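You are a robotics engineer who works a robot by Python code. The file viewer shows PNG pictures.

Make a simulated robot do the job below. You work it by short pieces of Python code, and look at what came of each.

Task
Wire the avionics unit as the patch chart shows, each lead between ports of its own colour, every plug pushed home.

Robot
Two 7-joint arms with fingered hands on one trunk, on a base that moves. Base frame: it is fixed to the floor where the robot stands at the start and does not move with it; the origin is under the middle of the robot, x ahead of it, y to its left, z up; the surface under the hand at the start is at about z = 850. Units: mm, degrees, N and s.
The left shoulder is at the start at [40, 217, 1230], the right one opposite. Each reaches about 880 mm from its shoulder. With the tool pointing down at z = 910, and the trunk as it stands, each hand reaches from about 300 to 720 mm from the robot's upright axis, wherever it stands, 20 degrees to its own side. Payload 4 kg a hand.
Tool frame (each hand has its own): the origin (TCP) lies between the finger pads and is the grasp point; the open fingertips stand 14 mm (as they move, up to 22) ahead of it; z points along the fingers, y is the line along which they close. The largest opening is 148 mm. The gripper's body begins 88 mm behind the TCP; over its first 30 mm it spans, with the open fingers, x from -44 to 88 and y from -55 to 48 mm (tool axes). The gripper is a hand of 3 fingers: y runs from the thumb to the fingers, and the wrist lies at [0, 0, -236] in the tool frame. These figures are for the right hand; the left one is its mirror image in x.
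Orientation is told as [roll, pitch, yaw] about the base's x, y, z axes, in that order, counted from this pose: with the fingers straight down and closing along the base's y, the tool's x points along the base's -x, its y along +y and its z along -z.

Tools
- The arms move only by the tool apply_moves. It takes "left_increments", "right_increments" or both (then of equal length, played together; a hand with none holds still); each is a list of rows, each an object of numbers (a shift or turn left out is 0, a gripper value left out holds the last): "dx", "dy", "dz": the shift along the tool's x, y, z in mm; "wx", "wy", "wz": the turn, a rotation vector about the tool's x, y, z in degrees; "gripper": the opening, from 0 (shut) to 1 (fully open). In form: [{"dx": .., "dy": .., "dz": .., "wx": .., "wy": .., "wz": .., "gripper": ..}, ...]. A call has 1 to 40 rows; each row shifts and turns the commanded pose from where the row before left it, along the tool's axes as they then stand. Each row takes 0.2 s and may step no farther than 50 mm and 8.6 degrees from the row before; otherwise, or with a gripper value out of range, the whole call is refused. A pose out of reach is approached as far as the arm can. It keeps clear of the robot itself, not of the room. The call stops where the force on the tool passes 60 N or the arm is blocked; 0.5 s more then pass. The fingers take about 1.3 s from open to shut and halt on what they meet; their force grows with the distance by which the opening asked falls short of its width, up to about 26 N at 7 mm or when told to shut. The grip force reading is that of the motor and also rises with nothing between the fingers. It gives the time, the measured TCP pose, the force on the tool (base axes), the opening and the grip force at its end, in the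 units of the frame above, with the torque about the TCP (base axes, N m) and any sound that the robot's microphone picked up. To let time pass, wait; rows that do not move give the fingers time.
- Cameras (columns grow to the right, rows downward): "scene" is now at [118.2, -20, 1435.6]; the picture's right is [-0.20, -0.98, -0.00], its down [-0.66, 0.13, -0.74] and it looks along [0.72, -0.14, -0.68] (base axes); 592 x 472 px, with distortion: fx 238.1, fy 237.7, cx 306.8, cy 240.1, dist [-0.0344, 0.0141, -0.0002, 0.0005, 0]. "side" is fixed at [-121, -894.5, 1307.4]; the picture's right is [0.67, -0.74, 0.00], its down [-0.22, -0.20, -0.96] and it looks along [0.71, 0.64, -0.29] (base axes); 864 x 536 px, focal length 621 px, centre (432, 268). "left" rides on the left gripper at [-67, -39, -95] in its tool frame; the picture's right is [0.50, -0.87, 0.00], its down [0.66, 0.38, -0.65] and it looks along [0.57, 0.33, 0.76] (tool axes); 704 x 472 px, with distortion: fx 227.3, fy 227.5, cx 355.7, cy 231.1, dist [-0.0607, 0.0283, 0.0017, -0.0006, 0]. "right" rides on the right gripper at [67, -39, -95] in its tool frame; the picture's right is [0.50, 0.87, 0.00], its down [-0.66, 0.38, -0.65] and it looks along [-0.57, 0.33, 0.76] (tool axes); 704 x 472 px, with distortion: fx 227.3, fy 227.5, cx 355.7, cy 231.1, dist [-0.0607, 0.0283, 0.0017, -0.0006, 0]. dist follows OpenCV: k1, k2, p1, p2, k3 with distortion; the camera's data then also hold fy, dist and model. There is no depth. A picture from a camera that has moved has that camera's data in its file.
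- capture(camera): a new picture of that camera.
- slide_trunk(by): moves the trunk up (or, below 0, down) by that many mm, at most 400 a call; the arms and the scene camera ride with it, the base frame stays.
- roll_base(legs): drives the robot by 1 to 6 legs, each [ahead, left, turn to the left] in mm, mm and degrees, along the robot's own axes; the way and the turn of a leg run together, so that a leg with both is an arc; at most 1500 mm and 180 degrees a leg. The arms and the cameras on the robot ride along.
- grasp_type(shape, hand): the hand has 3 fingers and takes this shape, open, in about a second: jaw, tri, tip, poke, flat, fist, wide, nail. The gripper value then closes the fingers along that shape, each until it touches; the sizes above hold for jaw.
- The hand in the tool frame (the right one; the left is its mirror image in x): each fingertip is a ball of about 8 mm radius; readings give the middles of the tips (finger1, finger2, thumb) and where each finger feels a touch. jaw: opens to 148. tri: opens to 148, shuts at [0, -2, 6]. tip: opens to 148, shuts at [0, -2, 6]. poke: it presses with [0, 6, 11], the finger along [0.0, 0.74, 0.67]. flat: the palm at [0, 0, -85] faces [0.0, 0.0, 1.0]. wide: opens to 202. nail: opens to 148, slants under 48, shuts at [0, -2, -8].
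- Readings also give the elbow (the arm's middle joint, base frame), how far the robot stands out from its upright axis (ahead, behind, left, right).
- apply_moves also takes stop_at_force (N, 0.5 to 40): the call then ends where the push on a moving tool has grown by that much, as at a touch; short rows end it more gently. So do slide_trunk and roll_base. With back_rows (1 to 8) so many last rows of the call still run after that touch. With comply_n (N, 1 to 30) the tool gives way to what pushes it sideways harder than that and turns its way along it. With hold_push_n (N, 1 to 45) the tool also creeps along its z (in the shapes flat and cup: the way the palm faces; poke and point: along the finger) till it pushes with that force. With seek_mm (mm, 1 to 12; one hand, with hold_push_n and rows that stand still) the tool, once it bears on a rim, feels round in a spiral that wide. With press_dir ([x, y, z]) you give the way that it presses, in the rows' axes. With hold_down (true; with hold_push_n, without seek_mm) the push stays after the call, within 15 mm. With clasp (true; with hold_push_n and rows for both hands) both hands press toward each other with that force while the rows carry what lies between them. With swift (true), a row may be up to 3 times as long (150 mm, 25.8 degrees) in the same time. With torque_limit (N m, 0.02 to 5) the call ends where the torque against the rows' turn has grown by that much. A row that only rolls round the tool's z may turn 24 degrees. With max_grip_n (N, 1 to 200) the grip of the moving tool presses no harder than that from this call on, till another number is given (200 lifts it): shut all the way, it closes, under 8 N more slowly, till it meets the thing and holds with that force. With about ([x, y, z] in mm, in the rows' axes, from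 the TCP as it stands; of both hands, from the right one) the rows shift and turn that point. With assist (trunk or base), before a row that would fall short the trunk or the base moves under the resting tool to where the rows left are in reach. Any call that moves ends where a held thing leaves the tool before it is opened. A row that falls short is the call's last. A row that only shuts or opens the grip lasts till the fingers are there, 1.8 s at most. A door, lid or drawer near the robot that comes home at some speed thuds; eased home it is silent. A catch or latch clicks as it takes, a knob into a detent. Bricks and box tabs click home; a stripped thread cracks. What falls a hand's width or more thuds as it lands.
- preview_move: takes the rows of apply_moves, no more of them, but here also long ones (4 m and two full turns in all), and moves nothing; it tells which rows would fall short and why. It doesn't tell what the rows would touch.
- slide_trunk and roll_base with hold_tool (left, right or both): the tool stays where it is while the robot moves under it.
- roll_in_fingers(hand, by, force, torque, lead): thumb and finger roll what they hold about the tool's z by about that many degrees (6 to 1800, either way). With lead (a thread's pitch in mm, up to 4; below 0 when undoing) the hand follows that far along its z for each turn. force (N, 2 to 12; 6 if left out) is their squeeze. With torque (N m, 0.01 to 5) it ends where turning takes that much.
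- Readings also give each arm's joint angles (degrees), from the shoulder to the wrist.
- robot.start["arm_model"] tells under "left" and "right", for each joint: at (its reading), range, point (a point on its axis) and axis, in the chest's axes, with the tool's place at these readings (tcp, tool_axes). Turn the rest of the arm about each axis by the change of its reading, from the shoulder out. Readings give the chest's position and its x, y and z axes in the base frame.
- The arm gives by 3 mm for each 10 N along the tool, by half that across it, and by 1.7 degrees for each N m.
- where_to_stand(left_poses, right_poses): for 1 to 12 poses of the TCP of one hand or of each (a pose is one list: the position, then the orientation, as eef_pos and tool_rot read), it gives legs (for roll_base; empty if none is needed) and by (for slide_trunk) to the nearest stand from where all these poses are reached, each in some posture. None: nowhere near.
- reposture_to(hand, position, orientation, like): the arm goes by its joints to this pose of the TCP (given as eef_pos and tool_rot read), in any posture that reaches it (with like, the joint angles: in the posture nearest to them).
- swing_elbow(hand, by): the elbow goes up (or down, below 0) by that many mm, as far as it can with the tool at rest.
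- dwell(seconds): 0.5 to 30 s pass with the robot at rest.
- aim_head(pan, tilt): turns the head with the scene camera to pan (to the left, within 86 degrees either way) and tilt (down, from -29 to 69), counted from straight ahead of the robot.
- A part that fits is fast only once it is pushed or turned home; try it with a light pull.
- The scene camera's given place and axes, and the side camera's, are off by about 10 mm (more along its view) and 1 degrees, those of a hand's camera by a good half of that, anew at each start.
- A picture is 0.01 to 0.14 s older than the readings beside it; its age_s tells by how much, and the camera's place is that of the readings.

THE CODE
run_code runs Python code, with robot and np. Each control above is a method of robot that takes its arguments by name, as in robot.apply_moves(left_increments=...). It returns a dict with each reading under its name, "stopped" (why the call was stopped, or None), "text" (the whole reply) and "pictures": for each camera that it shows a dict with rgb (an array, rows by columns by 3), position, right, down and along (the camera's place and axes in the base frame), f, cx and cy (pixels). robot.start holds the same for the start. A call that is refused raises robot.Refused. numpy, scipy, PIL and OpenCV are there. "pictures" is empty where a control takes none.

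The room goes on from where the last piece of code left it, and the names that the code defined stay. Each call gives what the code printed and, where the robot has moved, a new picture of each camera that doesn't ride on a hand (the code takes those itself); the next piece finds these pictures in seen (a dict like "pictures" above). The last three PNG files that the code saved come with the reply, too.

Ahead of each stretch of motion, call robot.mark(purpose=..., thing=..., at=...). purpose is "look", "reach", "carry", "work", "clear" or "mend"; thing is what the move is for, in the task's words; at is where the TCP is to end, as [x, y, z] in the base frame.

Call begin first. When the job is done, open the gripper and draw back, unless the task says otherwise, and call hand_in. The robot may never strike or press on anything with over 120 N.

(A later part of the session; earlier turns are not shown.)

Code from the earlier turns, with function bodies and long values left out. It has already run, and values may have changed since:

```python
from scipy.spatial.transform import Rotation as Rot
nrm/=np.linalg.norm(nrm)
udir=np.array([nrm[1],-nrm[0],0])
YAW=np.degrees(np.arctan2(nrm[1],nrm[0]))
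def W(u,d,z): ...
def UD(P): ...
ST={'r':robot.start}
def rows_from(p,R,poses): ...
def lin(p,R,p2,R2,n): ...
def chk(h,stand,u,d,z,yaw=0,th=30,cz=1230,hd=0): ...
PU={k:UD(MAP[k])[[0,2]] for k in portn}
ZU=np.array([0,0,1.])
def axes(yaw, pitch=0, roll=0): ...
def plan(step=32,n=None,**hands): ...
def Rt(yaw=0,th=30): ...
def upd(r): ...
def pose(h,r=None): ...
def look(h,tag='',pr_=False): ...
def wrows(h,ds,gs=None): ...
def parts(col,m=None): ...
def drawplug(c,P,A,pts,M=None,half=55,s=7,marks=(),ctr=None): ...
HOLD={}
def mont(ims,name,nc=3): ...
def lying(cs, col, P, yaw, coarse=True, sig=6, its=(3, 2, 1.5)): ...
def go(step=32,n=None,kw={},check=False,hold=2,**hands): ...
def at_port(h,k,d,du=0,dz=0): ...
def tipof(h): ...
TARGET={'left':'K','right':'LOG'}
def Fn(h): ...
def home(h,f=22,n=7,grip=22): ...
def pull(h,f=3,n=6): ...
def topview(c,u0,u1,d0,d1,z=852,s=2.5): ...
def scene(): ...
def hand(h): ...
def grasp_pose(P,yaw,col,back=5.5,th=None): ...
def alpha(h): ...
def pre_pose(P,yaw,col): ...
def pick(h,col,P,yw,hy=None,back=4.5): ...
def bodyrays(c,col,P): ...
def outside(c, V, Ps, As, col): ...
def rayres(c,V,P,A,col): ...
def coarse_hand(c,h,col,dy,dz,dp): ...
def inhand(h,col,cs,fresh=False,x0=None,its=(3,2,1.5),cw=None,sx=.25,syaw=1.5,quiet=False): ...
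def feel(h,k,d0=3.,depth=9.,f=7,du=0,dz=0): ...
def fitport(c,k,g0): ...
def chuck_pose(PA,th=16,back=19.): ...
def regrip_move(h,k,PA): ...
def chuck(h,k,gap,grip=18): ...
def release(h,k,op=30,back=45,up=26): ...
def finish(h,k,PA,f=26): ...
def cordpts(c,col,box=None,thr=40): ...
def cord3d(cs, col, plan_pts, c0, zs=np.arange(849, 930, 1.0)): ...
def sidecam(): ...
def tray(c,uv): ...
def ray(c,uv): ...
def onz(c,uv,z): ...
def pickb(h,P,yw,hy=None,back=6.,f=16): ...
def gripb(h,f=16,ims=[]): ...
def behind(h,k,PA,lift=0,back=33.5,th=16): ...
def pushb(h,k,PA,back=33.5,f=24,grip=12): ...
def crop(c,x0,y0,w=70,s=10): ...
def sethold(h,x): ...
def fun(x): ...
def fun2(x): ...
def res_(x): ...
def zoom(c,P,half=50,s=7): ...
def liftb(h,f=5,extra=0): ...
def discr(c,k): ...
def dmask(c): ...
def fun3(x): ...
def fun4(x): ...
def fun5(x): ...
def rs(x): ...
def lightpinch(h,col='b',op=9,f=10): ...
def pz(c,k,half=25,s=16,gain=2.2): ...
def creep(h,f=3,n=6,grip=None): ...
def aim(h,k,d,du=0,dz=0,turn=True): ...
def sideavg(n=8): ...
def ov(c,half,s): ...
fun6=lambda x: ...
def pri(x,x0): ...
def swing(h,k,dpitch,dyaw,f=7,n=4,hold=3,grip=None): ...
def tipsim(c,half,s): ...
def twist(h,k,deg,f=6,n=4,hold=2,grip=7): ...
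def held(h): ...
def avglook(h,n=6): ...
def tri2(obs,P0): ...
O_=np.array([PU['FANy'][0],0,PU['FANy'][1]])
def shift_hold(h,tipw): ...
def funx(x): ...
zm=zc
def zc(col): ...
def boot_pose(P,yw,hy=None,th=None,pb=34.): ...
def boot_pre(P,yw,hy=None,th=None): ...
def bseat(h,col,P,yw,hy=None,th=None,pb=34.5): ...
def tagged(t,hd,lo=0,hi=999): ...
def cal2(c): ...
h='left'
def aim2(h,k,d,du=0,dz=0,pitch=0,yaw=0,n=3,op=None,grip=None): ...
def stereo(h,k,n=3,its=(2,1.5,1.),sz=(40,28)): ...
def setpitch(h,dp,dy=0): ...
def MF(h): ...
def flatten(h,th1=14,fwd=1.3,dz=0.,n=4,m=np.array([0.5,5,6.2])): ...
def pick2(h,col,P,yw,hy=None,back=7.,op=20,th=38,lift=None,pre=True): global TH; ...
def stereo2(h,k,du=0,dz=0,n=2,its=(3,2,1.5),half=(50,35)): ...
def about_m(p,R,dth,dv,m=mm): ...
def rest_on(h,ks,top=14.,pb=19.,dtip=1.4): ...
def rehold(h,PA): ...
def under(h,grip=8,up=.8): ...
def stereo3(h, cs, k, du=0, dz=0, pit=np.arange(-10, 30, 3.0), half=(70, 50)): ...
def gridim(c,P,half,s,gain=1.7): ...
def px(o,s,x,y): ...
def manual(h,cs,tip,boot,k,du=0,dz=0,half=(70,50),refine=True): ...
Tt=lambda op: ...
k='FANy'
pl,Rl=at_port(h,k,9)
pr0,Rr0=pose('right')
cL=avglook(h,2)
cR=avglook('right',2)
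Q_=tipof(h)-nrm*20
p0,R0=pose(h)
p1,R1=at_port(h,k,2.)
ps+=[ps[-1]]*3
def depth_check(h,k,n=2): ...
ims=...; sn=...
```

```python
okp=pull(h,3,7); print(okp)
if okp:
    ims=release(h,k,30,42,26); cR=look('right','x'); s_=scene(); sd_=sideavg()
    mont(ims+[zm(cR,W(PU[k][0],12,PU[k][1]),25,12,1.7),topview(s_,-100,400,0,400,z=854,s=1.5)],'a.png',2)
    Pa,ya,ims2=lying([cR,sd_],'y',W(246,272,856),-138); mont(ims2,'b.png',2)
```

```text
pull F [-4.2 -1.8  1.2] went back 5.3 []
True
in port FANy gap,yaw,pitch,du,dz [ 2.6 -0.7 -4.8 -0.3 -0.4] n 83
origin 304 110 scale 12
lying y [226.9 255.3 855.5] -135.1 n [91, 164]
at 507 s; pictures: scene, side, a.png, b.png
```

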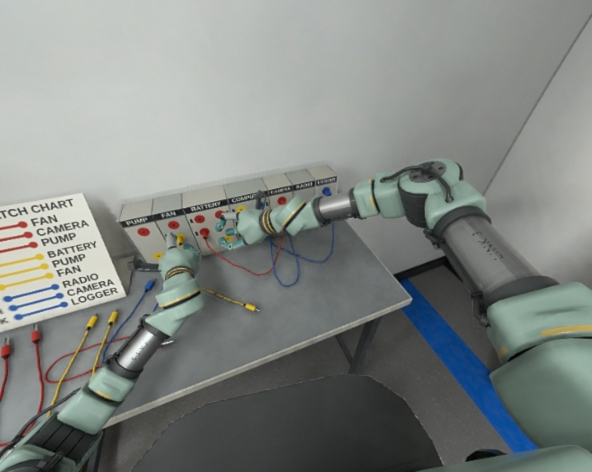

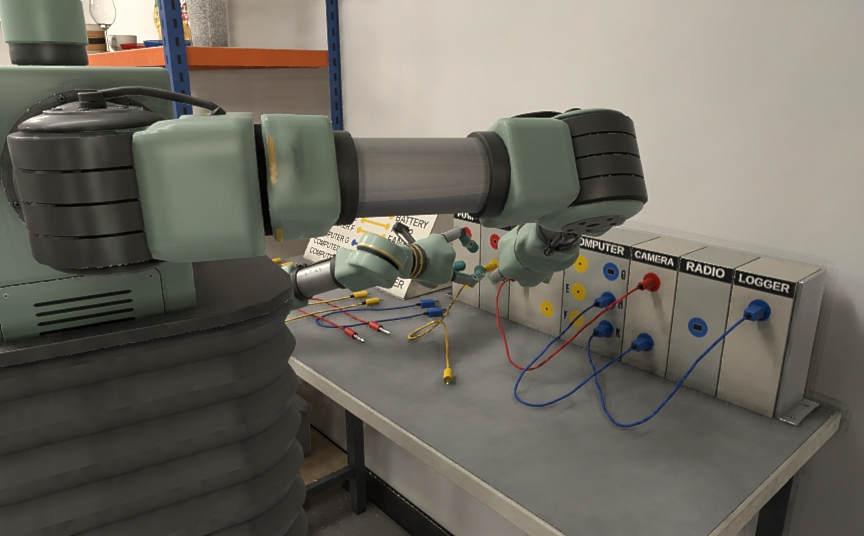

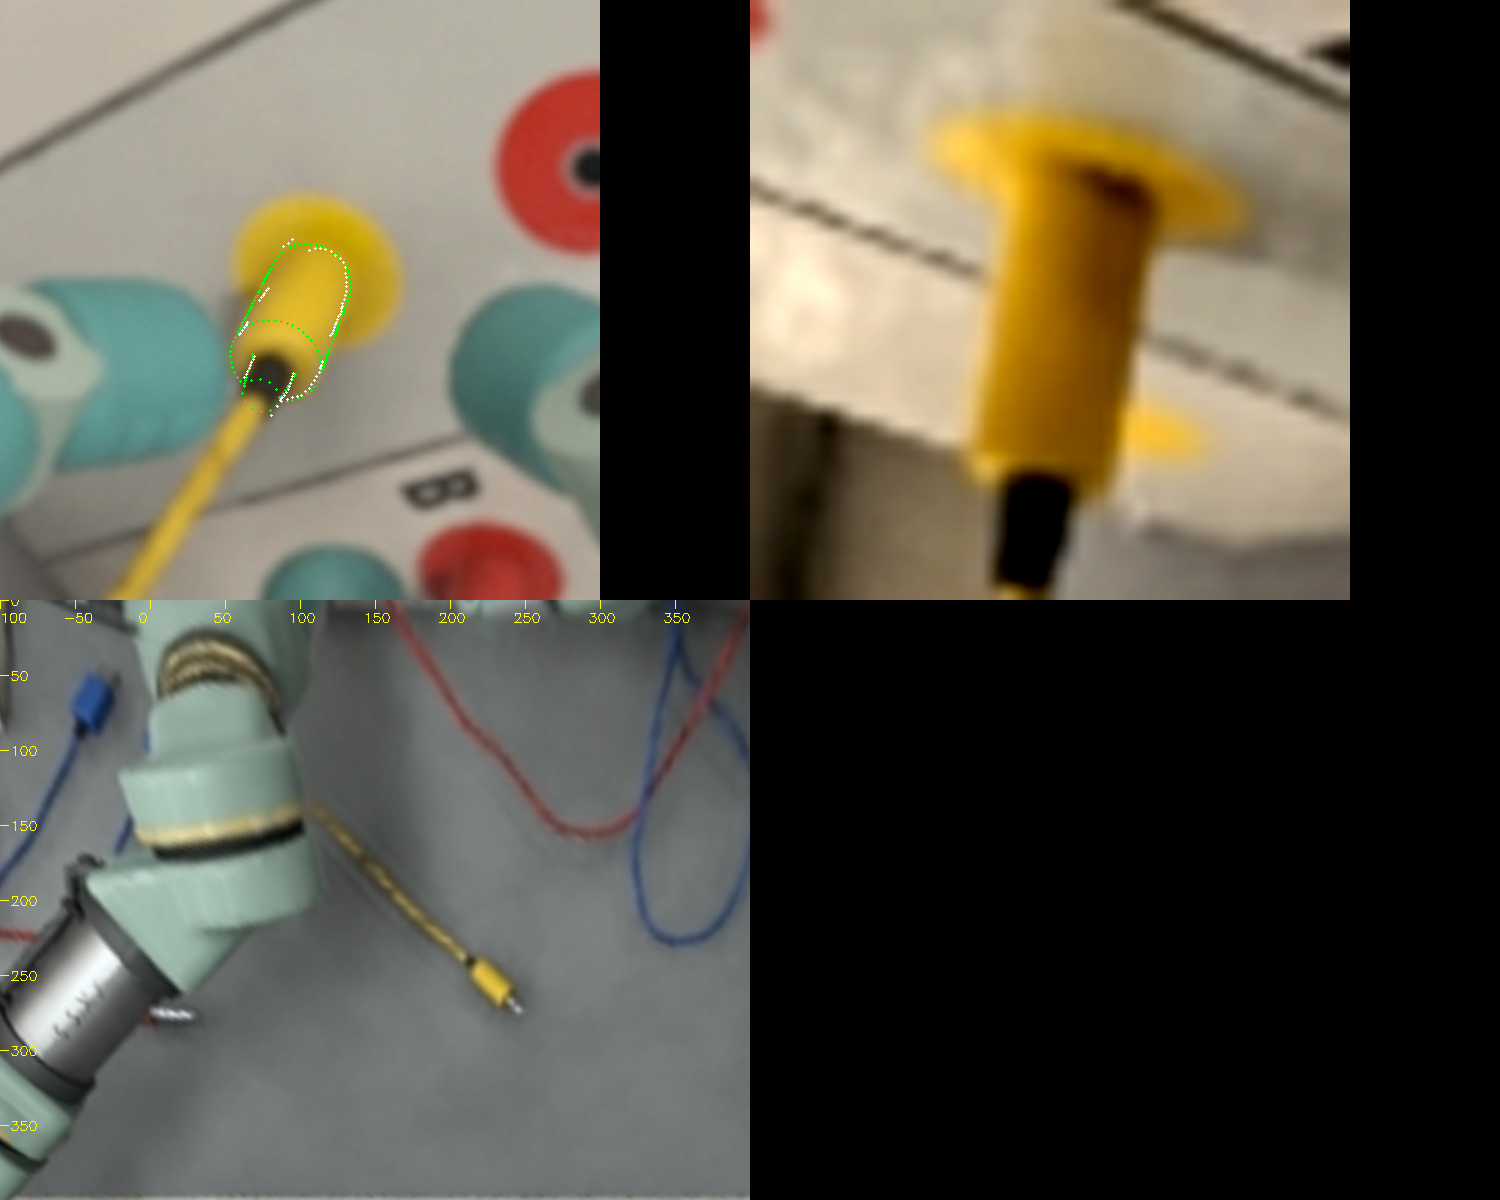

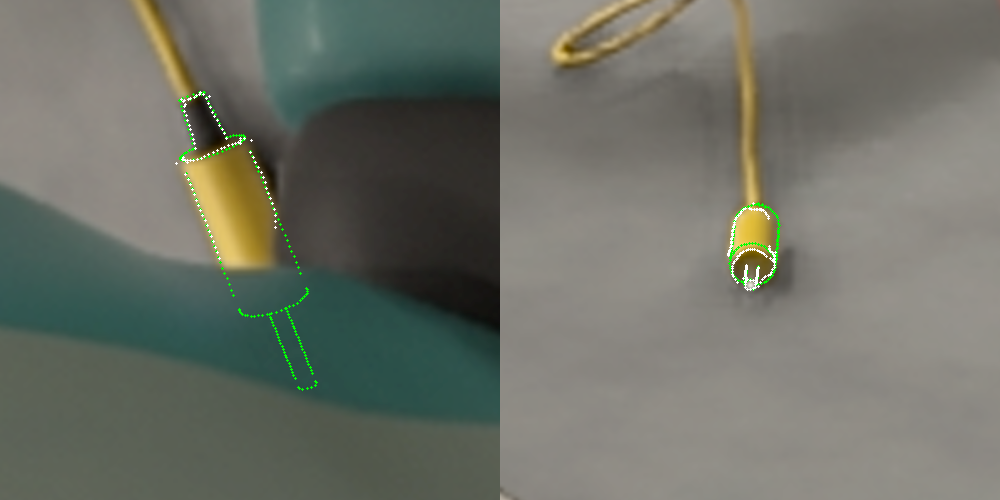

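```python
r=ST['r']; b=r['robot x, y, heading']; print(UD([b[0],b[1],0]),b[2]-YAW,[ (k_,r[k_]) for k_ in r if 'joint' in k_ or 'chest' in k_ or 'trunk' in k_])
for stand,hd in [((201,752),-10.5),((260,735),-10.5),((300,720),-10.5),((300,720),-25),((150,720),-25)]:
    for yw in(-135,-120,-105):
        print(stand,hd,yw,chk('left',stand,222,250,868,yw,38,hd=hd))
    print('   F',chk('left',stand,277,30,908,0,38,hd=hd),chk('left',stand,277,25,897,0,16,hd=hd))
```

```text
[201.  752.3   0. ] -10.514018445974957 [('left_joint angles', [29.8, 25.7, -40.9, 107.5, -3.1, -85.5, -93.0]), ('right_joint angles', [91.4, 15.9, -117.4, 79.3, 18.2, 0.9, -102.6]), ("left joints allow a turn about the tool's z of", [170.0, -100.0]), ('trunk travel left (down, up)', [-401.0, 104.0]), ('chest position', [72.5, -240.5, 1229.8]), ('chest axes', [[0.9543, -0.2989, -0.0046], [0.2989, 0.9543, -0.0005], [0.0046, -0.0009, 1.0]])]
(201, 752) -10.5 -135 (np.True_, array([  70.,   22.,  -92.,   51.,  -76.,   98., -138.]), array([ 362.,  329., 1109.]), np.float64(0.19), 34)
(201, 752) -10.5 -120 (np.True_, array([  69.,   32.,  -93.,   68.,  -66.,   74., -116.]), array([ 339.,  385., 1113.]), np.float64(0.25), 54)
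(201, 752) -10.5 -105 (np.True_, array([  71.,   39., -101.,   83.,  -57.,   49.,  -96.]), array([ 321.,  423., 1130.]), np.float64(0.26), 46)
   F (np.True_, array([ 64.,   8., -77.,  67.,  37., -84., -79.]), array([ 367.,  240., 1076.]), np.float64(0.36), 31) (np.True_, array([ 54.,   6., -77.,  64.,  -0., -77., -66.]), array([ 335.,  230., 1021.]), np.float64(0.34), 29)
(260, 735) -10.5 -135 (np.True_, array([  69.,   32.,  -92.,   61.,  -77.,   97., -137.]), array([ 338.,  387., 1112.]), np.float64(0.23), 35)
(260, 735) -10.5 -120 (np.True_, array([  67.,   41.,  -92.,   75.,  -67.,   75., -118.]), array([ 309.,  433., 1116.]), np.float64(0.27), 54)
(260, 735) -10.5 -105 (np.True_, array([  69.,   47.,  -98.,   88.,  -59.,   52., -100.]), array([ 284.,  467., 1130.]), np.float64(0.27), 49)
   F (np.True_, array([ 61.,  18., -76.,  82.,  38., -89., -76.]), array([ 351.,  305., 1066.]), np.float64(0.41), 41) (np.True_, array([ 50.,  17., -75.,  79.,   1., -81., -67.]), array([ 316.,  294., 1009.]), np.float64(0.4), 40)
(300, 720) -10.5 -135 (np.True_, array([  68.,   39.,  -91.,   67.,  -77.,   96., -138.]), array([ 316.,  423., 1115.]), np.float64(0.25), 34)
(300, 720) -10.5 -120 (np.True_, array([  66.,   47.,  -91.,   79.,  -68.,   77., -119.]), array([ 284.,  463., 1120.]), np.float64(0.29), 53)
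(300, 720) -10.5 -105 (np.True_, array([  66.,   53.,  -96.,   91.,  -61.,   55., -102.]), array([ 256.,  493., 1132.]), np.float64(0.28), 51)
   F (np.True_, array([ 59.,  25., -75.,  90.,  39., -91., -75.]), array([ 335.,  346., 1063.]), np.float64(0.4), 48) (np.True_, array([ 48.,  23., -75.,  87.,   1., -83., -66.]), array([ 299.,  335., 1005.]), np.float64(0.41), 46)
(300, 720) -25 -135 (np.True_, array([  61.,   61.,  -88.,   83.,  -71.,   86., -132.]), array([ 216.,  521., 1133.]), np.float64(0.3), 40)
(300, 720) -25 -120 (np.True_, array([  59.,   67.,  -89.,   92.,  -62.,   66., -118.]), array([ 179.,  543., 1144.]), np.float64(0.31), 52)
(300, 720) -25 -105 (np.True_, array([  57.,   73.,  -92.,  102.,  -54.,   45., -104.]), array([ 147.,  559., 1158.]), np.float64(0.26), 42)
   F (np.True_, array([ 53.,  44., -71., 104.,  42., -99., -65.]), array([ 270.,  449., 1070.]), np.float64(0.37), 40) (np.True_, array([ 41.,  40., -69., 100.,   6., -94., -58.]), array([ 240.,  430., 1013.]), np.float64(0.42), 44)
(150, 720) -25 -135 (np.True_, array([  67.,   43.,  -92.,   78.,  -68.,   75., -117.]), array([ 300.,  445., 1118.]), np.float64(0.28), 55)
(150, 720) -25 -120 (np.True_, array([  68.,   50.,  -98.,   91.,  -60.,   52., -100.]), array([ 275.,  477., 1131.]), np.float64(0.27), 49)
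(150, 720) -25 -105 (np.True_, array([  77.,   53., -114.,  102.,  -49.,   25.,  -84.]), array([ 268.,  493., 1164.]), np.float64(0.21), 33)
   F (np.True_, array([  59.,   21.,  -72.,   84.,   41., -104.,  -64.]), array([ 341.,  320., 1056.]), np.float64(0.4), 44) (np.True_, array([ 47.,  17., -70.,  80.,   5., -97., -60.]), array([306., 300., 997.]), np.float64(0.42), 40)
at 507 s; pictures: none, as the robot has not moved
```

```python
TH=38; p,R=pre_pose(Pa,ya,'y'); p=p+ZU*4; p0,R0=pose('left'); print(UD(p))
robot.mark(purpose='reach',thing='other plug of the yellow FAN lead',at=list(grasp_pose(Pa,ya,'y',6)[0]))
spec=dict(left=dict(wp=[(W(110,100,985),Rt(-25,28)),(W(175,160,965),Rt(-80,38)),(W(203,222,915),Rt(-122,38)),(p,R)],op=20,when=(.4,1)),right=dict(wp=[(W(330,125,1020),Rt(38,28)),(W(400,165,1008),Rt(20,30))]))
rows=plan(40,None,**spec); print(len(rows['left_increments']),robot.preview_move(**rows)['text'])
```

```text
[204.9 233.2 888.6]
29 every row is in reach
left fingertips at the last pose, as now bent (base frame): [[594.0, -322.0, 875.0], [570.0, -290.0, 875.0], [565.0, -320.0, 903.0]]
right fingertips at the last pose, as now bent (base frame): [[624.0, -524.0, 999.0], [617.0, -495.0, 999.0], [634.0, -507.0, 1022.0]]
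at 507 s; pictures: scene, side
```

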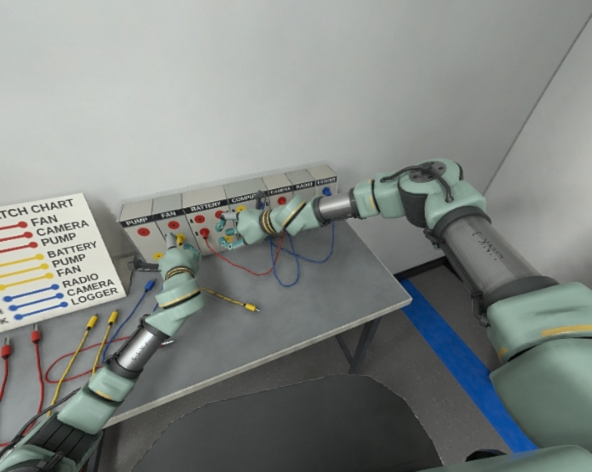

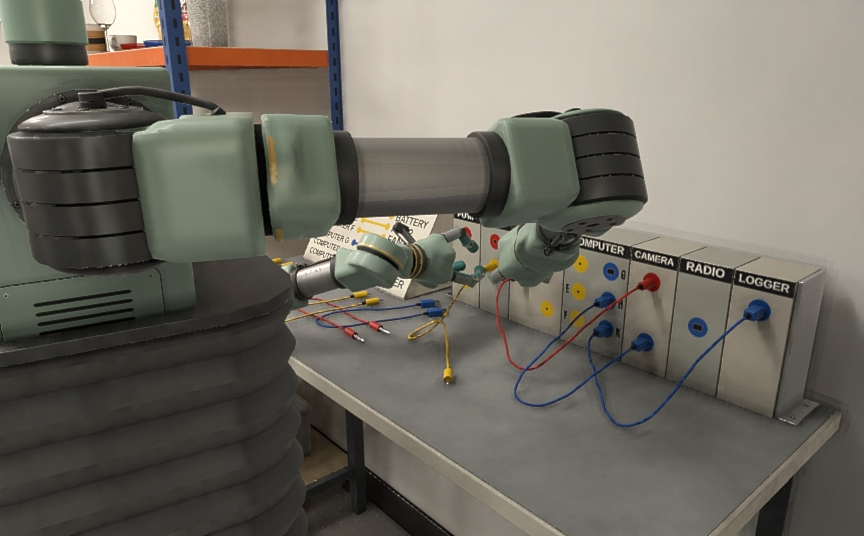

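```python
p=p+axes(ya)[:,0]*12; spec['left']['wp'][-1]=(p,R); spec['left']['wp'][-2]=(W(210,228,918),Rt(-122,38))
r=go(step=40,**spec); hand('left'); print(r['left_joint angles'],r['right_joint angles'])
c=look('left','pre',True); cR=look('right','x',True); Pa,ya,ims=lying([c],'y',Pa,ya)
mont(ims+[c['rgb'],cR['rgb']],'a.png',2)
```

```text
tips [[-14.8, 9.6, 6.0], [14.3, 9.2, 6.6], [0.3, -18.2, 6.1]] touch None gf 0.0 F [0.0, -0.4, 0.3] 
[81.2, 23.2, -115.6, 55.7, -51.5, 89.4, -141.2] [91.5, 42.1, -112.2, 115.9, 26.9, -48.2, -81.1]
left ports [] vis-read [0.5 0.1 0.2] maxres None
right ports ['A', 'C', 'BATy', 'D', 'E', 'G'] vis-read [ 0.9 -1.  -1.3] maxres 0.12865585365892684
lying y [227.5 259.7 855.5] -133.9 n [106]
at 517 s; pictures: scene, side, a.png
```

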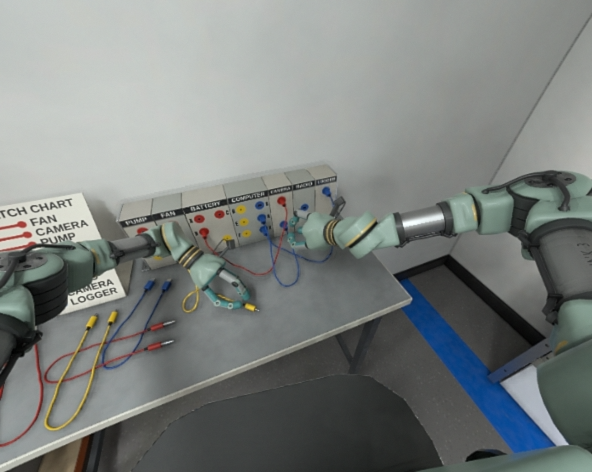

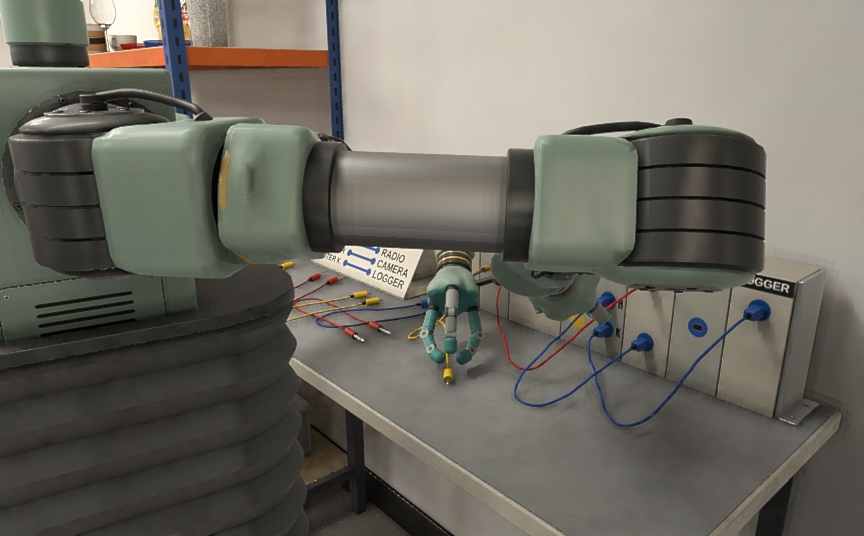

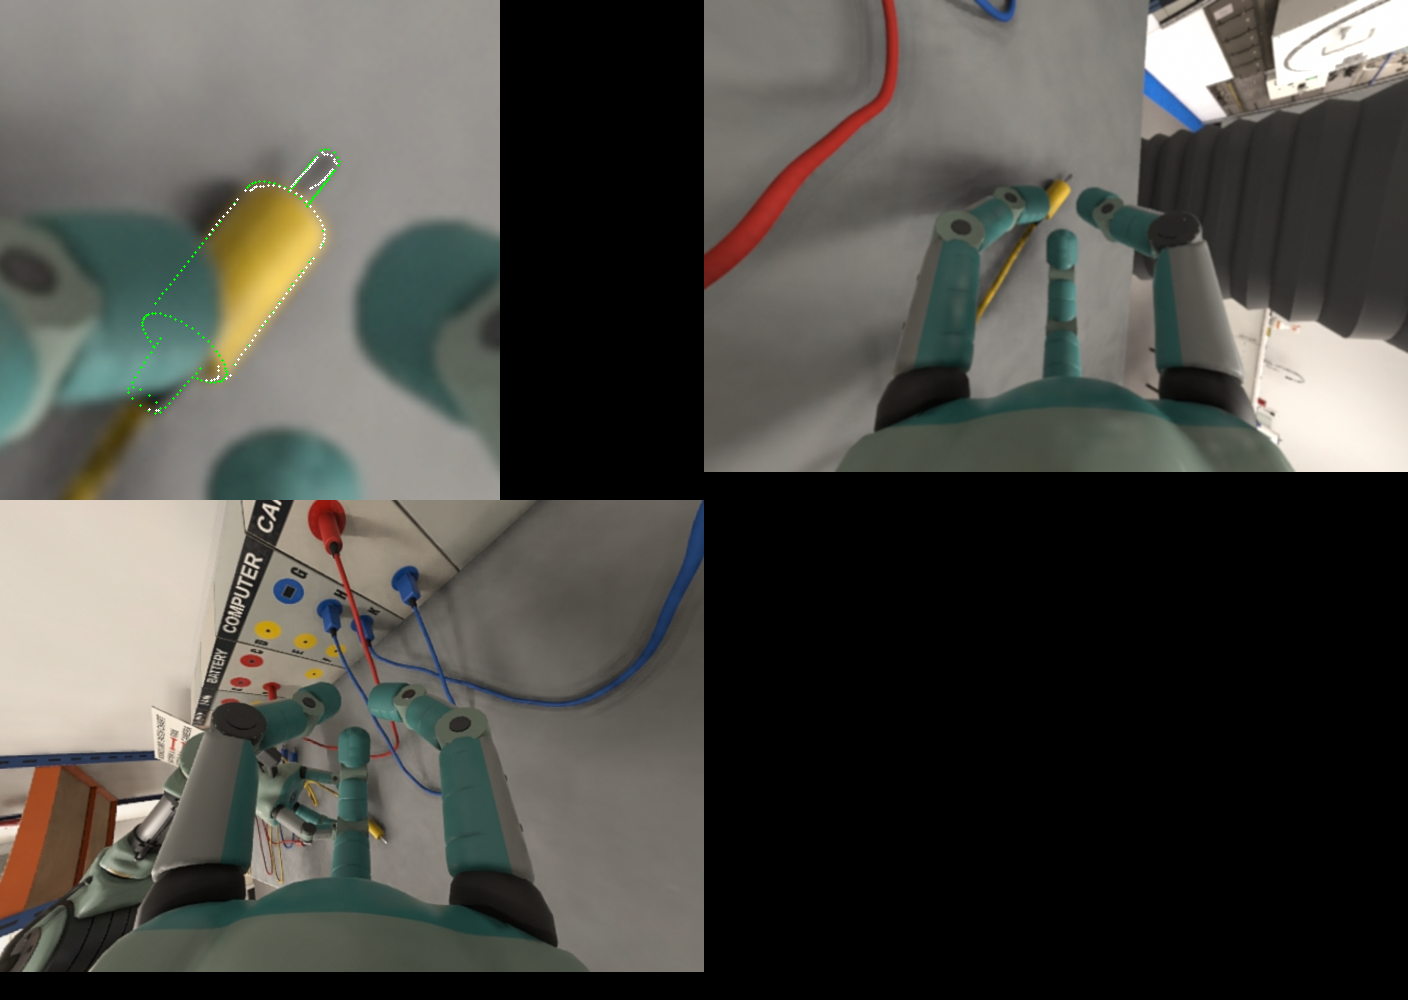

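```python
ok,ims=pick2('left','y',Pa,ya,None,back=6.); print(ok); mont(ims,'a.png')
```

```text
lying y [226.3 259.2 855.5] -132.4 n [128]
seat: plug from pinch [ 4.6 -0.  -2.9] z 0.8 touch [[-17.3, 15.9, 10.9], [17.9, 14.5, 11.1], None] F [1.2, 0.1, 1.2]
 tips [[-15.4, 6.2, 5.5], [16.4, 6.7, 4.3], [0.3, -18.2, 6.1]] touch [[-18.0, 12.6, 10.5], [17.4, 13.5, 10.7], None] gf 0.1 F [1.5, 1.2, 12.6] 
 tips [[-13.1, 2.9, 3.9], [12.9, 3.1, 3.8], [-0.2, -13.2, 5.0]] touch [[-12.9, 7.1, 8.4], [10.2, 7.1, 6.8], [0.2, -8.7, 8.6]] gf 2.6 F [1.6, 0.4, 5.9] 
STOPPED: stopped in row 4 (left hand): the held thing left the tool; the commanded pose is now the measured one
 tips [[-13.4, 5.7, 5.0], [13.0, 5.6, 5.2], [1.3, -12.6, 3.9]] touch [[-7.5, 7.5, 5.8], [6.6, 5.9, 5.8], None] gf 2.1 F [-0.2, 0.7, -0.3] 
left in tool [ 1.3 -2.2 22.5 -0.4 -2.7  0. ] n [97] | tip udz [245.4 280.2 853.3] ypr [-134.3   -3.1    0.1]
 tips from plug front (along, side, up) [-18.7   1.3   3.6] thumb [-9.2 -0.1 19.2] gap 26.4
True
at 524 s; pictures: scene, side, a.png
```

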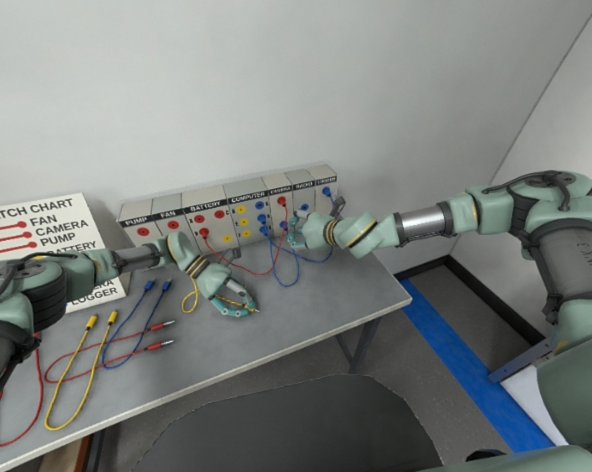

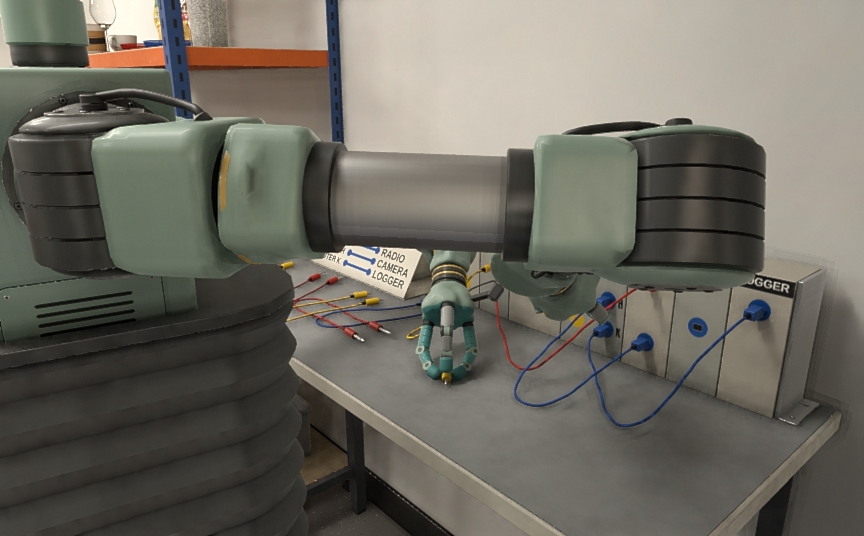

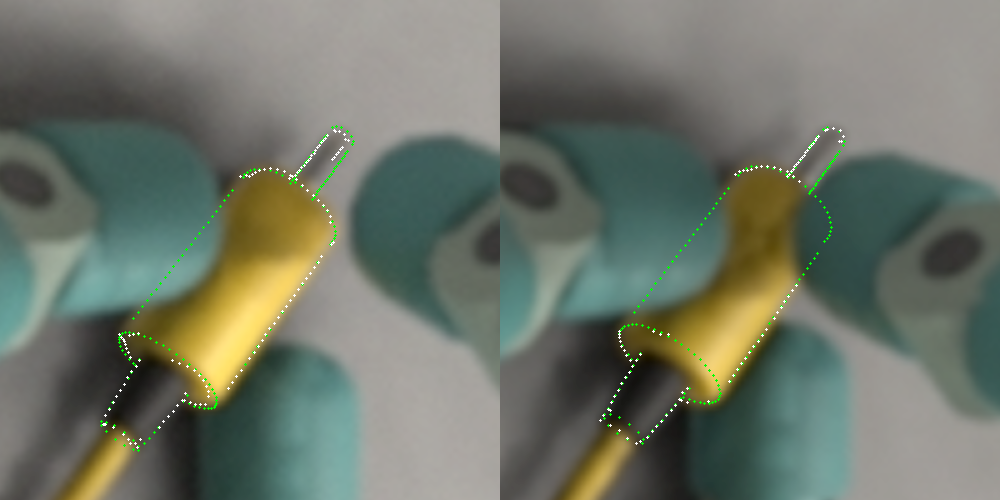

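```python
h='left'; k='F'; TARGET[h]=k; setpitch(h,2.5); pl,Rl=at_port(h,k,9); p0,R0=pose(h); pr0,Rr0=pose('right')
robot.mark(purpose='carry',thing='yellow plug to COMPUTER F',at=list(pl))
r=go(step=40,check=True,left=dict(wp=[(p0+ZU*26+udir*3,Rt(-128,38)),(W(250,205,920),Rt(-80,38)),(W(270,135,924),Rt(-28,38)),(pl-nrm*30+ZU*4,Rl),(pl,Rl)]),right=dict(wp=[(pr0+ZU*35+udir*8,Rr0)])); hand(h); print(UD(pose(h)[0]))
cL,cR=stereo2(h,k,half=(50,25))
```

```text
tips [[-13.7, 5.8, 4.8], [13.0, 5.6, 5.2], [1.3, -12.6, 3.9]] touch [[-6.7, 6.9, 6.1], [6.4, 7.6, 5.8], None] gf 2.0 F [-0.1, -0.7, 0.3] 
[275.8  41.6 909.7]
left in tool [ 1.1 -3.4 21.5  0.7  5.1 -0. ] n [80, 59] | tip udz [274.1  10.2 901.4] ypr [1.1 5.3 0.2]
 tips from plug front (along, side, up) [-18.2   1.6   4.6] thumb [-6.6 -0.1 18.7] gap 26.7
tip-target [-2.7 10.2  4.2] F [-0.2 -0.1 -0.3]
at 536 s; pictures: scene, side, a.png
```

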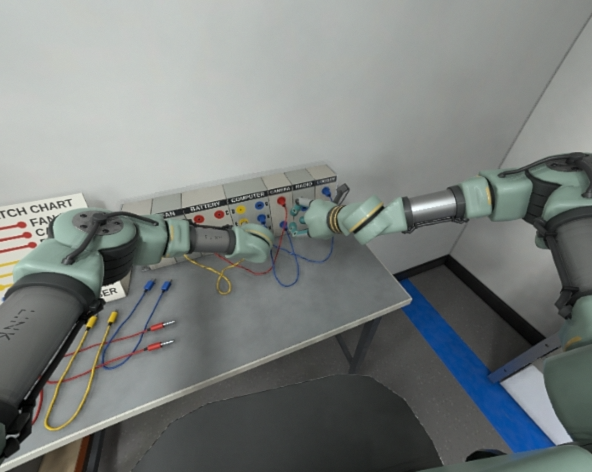

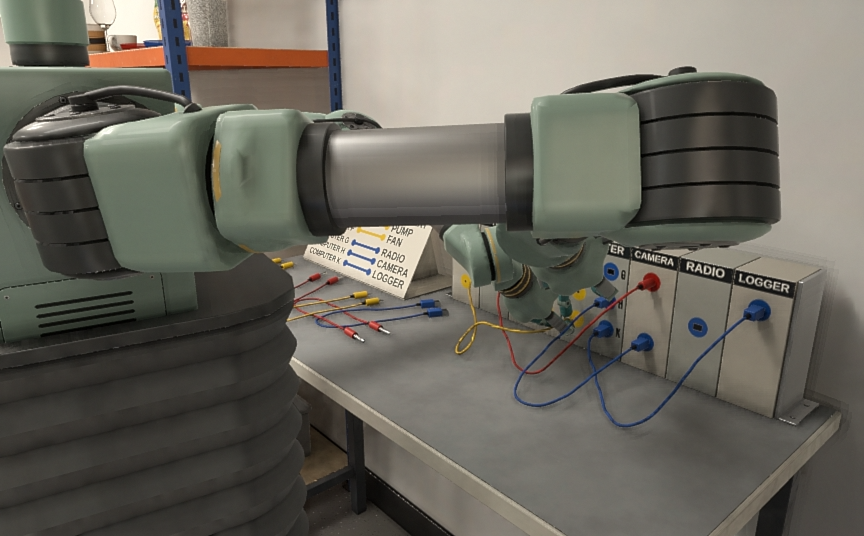

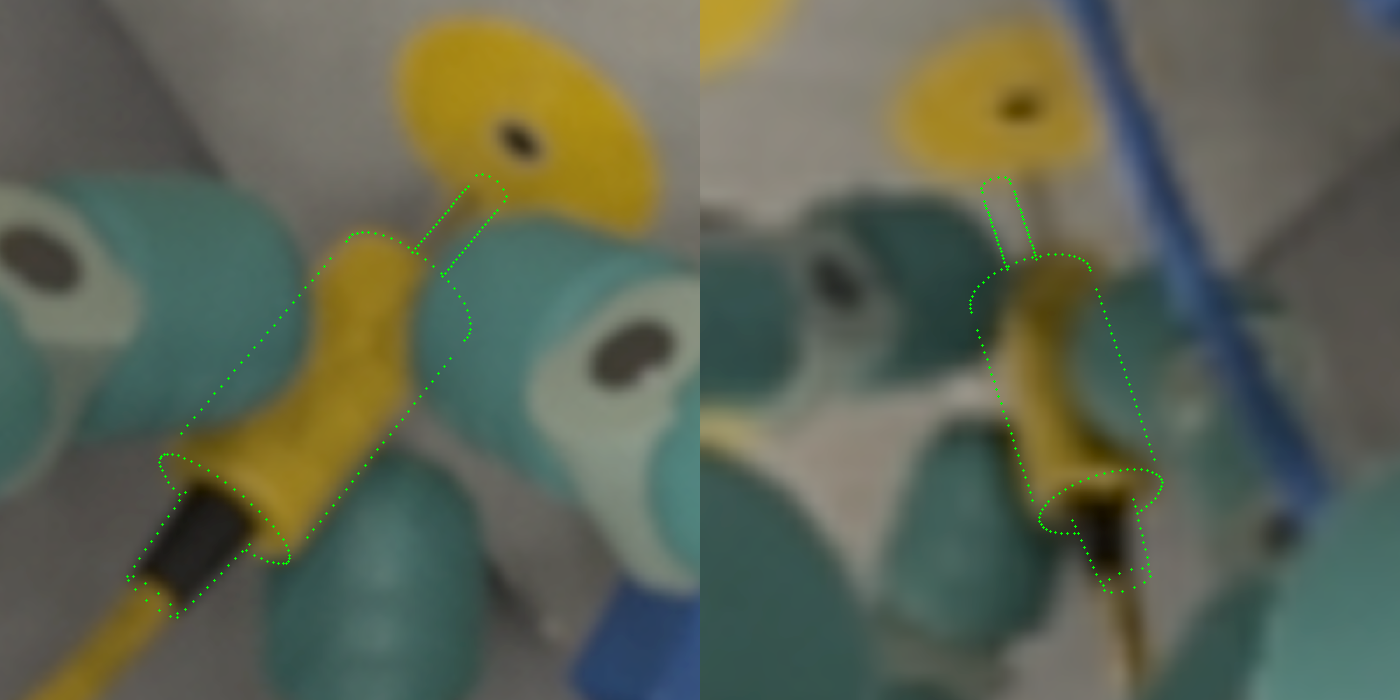

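```python
cL=avglook(h,5); cR=avglook('right',6); Q_=tipof(h)-nrm*18
mont([gridim(cL,Q_,50,7,2.4),gridim(cR,Q_,25,14,2.8)],'a.png',2)
```

```text
origin 311 157 scale 7
origin 326 149 scale 14
at 545 s; pictures: a.png
```

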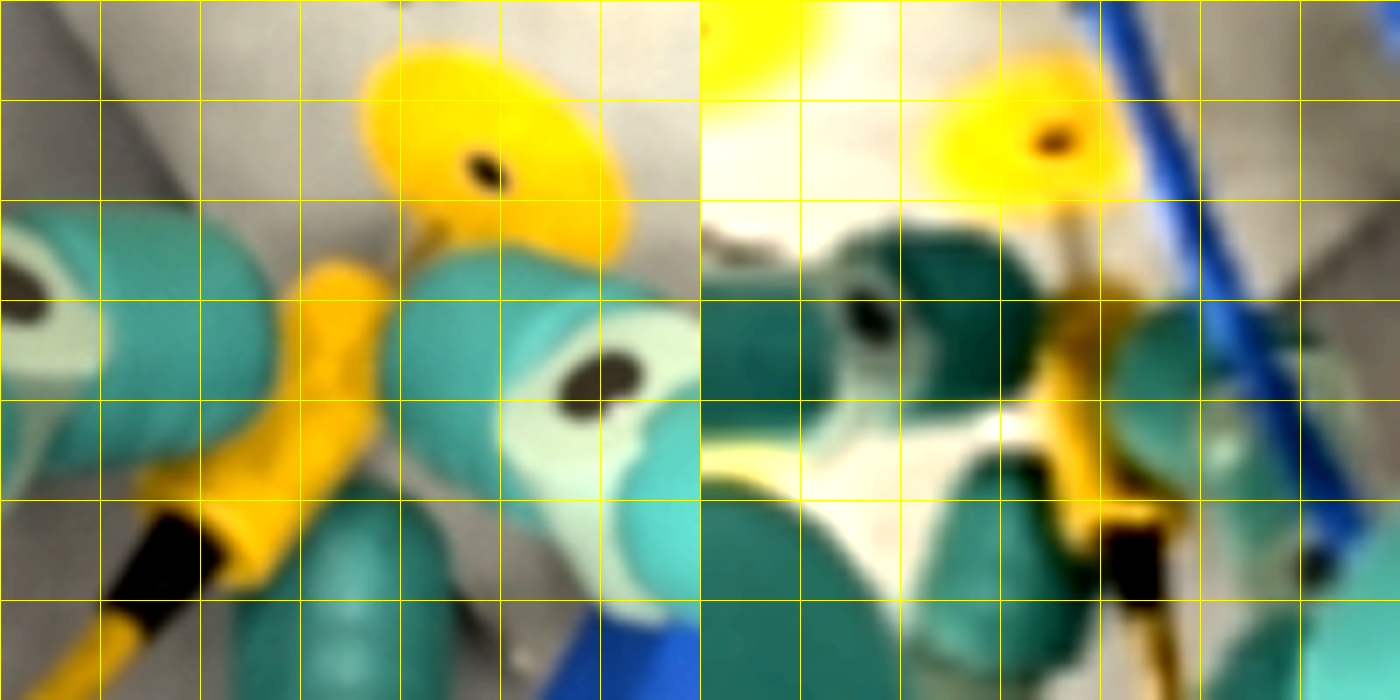

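```python
manual(h,[cL,cR],[px((311,157),7,447,228),px((326,149),14,367,207)],[px((311,157),7,122,628),px((326,149),14,441,610)],k,half=(50,25))
```

```text
len 51.5956193678917 pitch -1.0314729589309137 yaw -2.466772207973182 [-0.   0.  -0.  -0.1] [ 0.3 -0.2  0.3  0.7]
left in tool [ 2.8 -2.  24.2 -3.1 -1.1 -0. ] n [77, 77] | tip udz [276.8   8.9 897.1] ypr [-2.7 -1.1  0.2]
 tips from plug front (along, side, up) [-20.2   2.    5.3] thumb [-10.1   0.9  20.6] gap 26.7
 touches [array([-20.4,   8.4,   3.6]), array([-20.3,  -4.7,   3.3])]
tip-target [-0.1  8.9 -0.2] F [-0.2 -0.1 -0.3]
at 545 s; pictures: a.png
```

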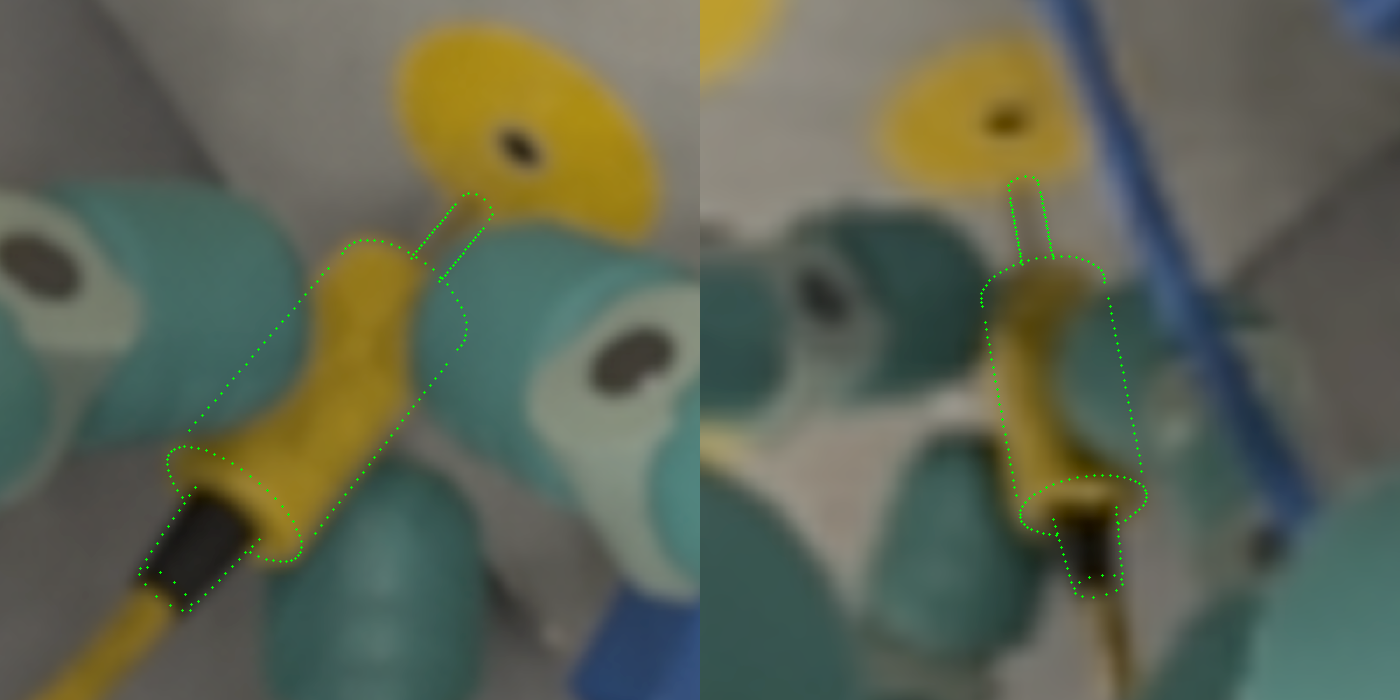

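```python
def stereo1(h,k,its=(2,1.5,1.),sz=(40,28)):
    o='right' if h=='left' else 'left'; c1=look(h,'s'); c2=look(o,'s'); col=HOLD[h]['col']
    inhand(h,col,[c1,c2],x0=HOLD[h]['x'],its=its,sx=3.,syaw=4); alpha(h); O_=np.array([PU[k][0],0,PU[k][1]]); print('tip-port',UD(tipof(h))-O_,'F',MF(h))
    p,R=pose(h); P=p+R@HOLD[h]['P']; A=R@HOLD[h]['A']; Pk=W(PU[k][0],0,PU[k][1])
    ims=[drawplug(c_,P,A,parts(col),half=hf,s=s) for c_,hf,s in((c1,50,7),(c2,25,14))]
    ims+=[zm(c_,Pk-nrm*3,hf,700//(2*hf),gain=2.2,marks=[Pk,tipof(h),Pk-nrm*10]) for c_,hf in((c1,17),(c2,12))]
    mont(ims,'a.png',2); return c1,c2
aim2(h,k,2.4,pitch=0,op=5,grip=4.5,n=2)
cL,cR=stereo1(h,k)
```

```text
tips [[-12.8, 4.9, 5.1], [12.8, 5.0, 4.6], [0.6, -10.9, 3.4]] touch [[-7.2, 6.0, 6.4], [7.4, 6.0, 6.1], None] gf 4.9 F [-0.4, 1.0, 0.3] 
left in tool [ 3.3 -2.9 24.3 -4.1 -1.   0. ] n [65, 66] | tip udz [278.6   0.8 898.7] ypr [-1.1  0.1 -0.1]
 tips from plug front (along, side, up) [-20.5   1.8   5.3] thumb [-12.1   1.8  18.9] gap 25.6
tip-port [1.7 0.8 1.5] F [ 0.1 -0.3 -0.1]
origin 354 172 scale 20
origin 339 148 scale 29
at 551 s; pictures: scene, side, a.png
```

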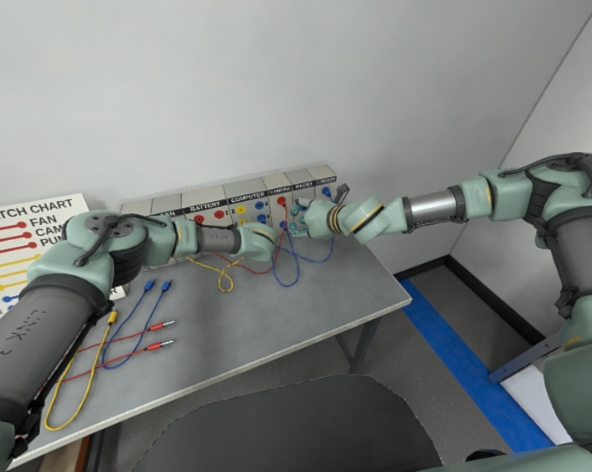

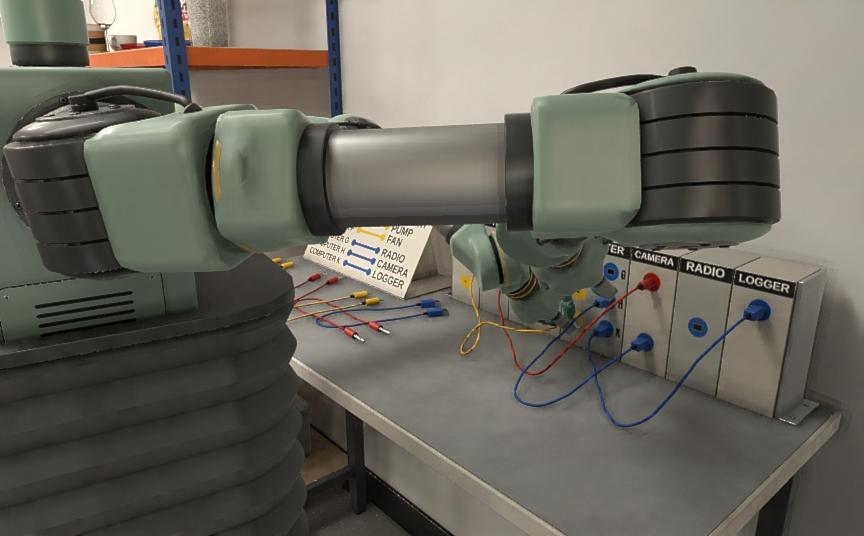

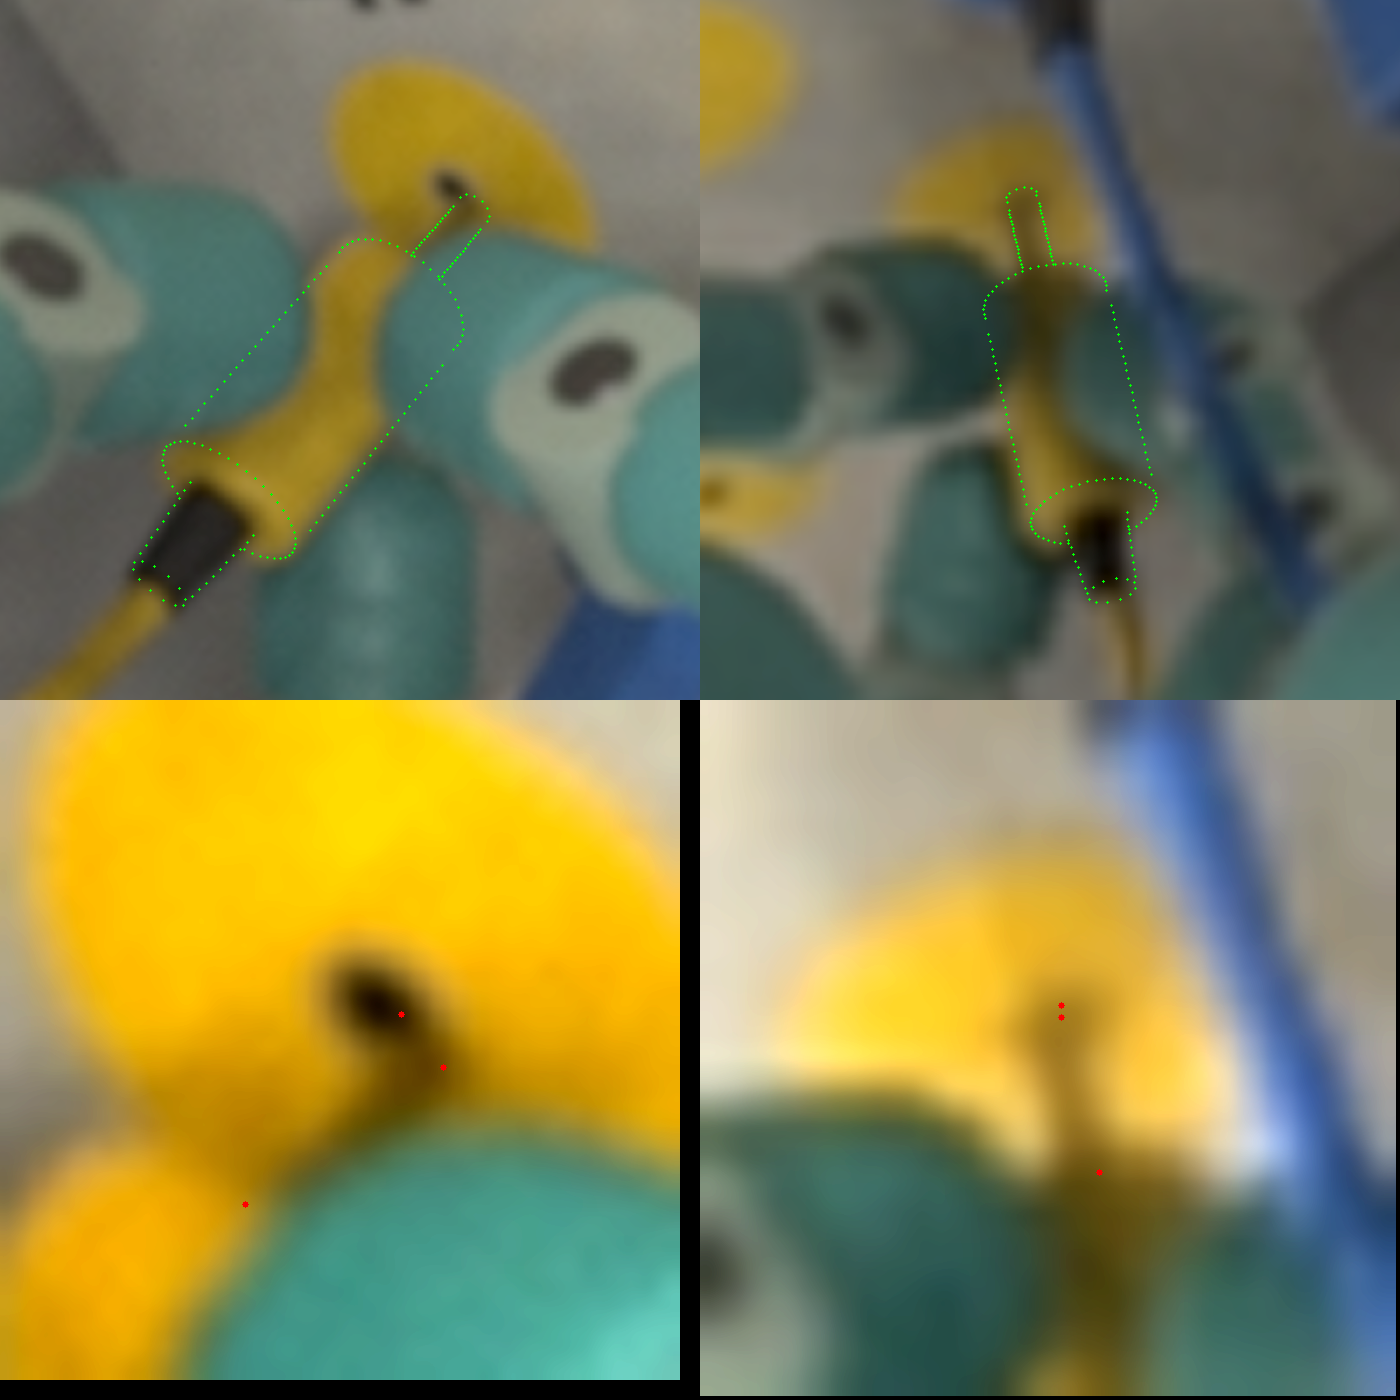

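```python
robot.mark(purpose='work',thing='yellow plug into COMPUTER F',at=list(at_port(h,k,-13.5)[0]))
r=upd(robot.apply_moves(left_increments=wrows(h,[-udir*1.6-ZU*1.75-nrm*.4,0*ZU,nrm*1.2,nrm*1.3,0*ZU,0*ZU,0*ZU]))); hand(h); print('mean',MF(h))
cL,cR=stereo1(h,k)
```

```text
tips [[-12.8, 4.9, 5.1], [12.8, 5.0, 4.6], [0.6, -10.9, 3.4]] touch [[-6.3, 5.4, 5.9], [7.2, 6.0, 5.9], None] gf 5.1 F [-0.2, 0.0, 0.6] 
mean [ 0.5  0.  -0.5]
left in tool [ 3.3 -2.6 24.3 -4.3 -1.8  0. ] n [66, 67] | tip udz [277.1  -1.  896.4] ypr [-1.3 -0.6 -0.1]
 tips from plug front (along, side, up) [-20.4   1.8   5.3] thumb [-12.2   1.8  19. ] gap 25.6
tip-port [ 0.3 -1.  -0.8] F [ 0.5  0.  -0.5]
origin 355 176 scale 20
origin 339 148 scale 29
at 556 s; pictures: scene, side, a.png
```

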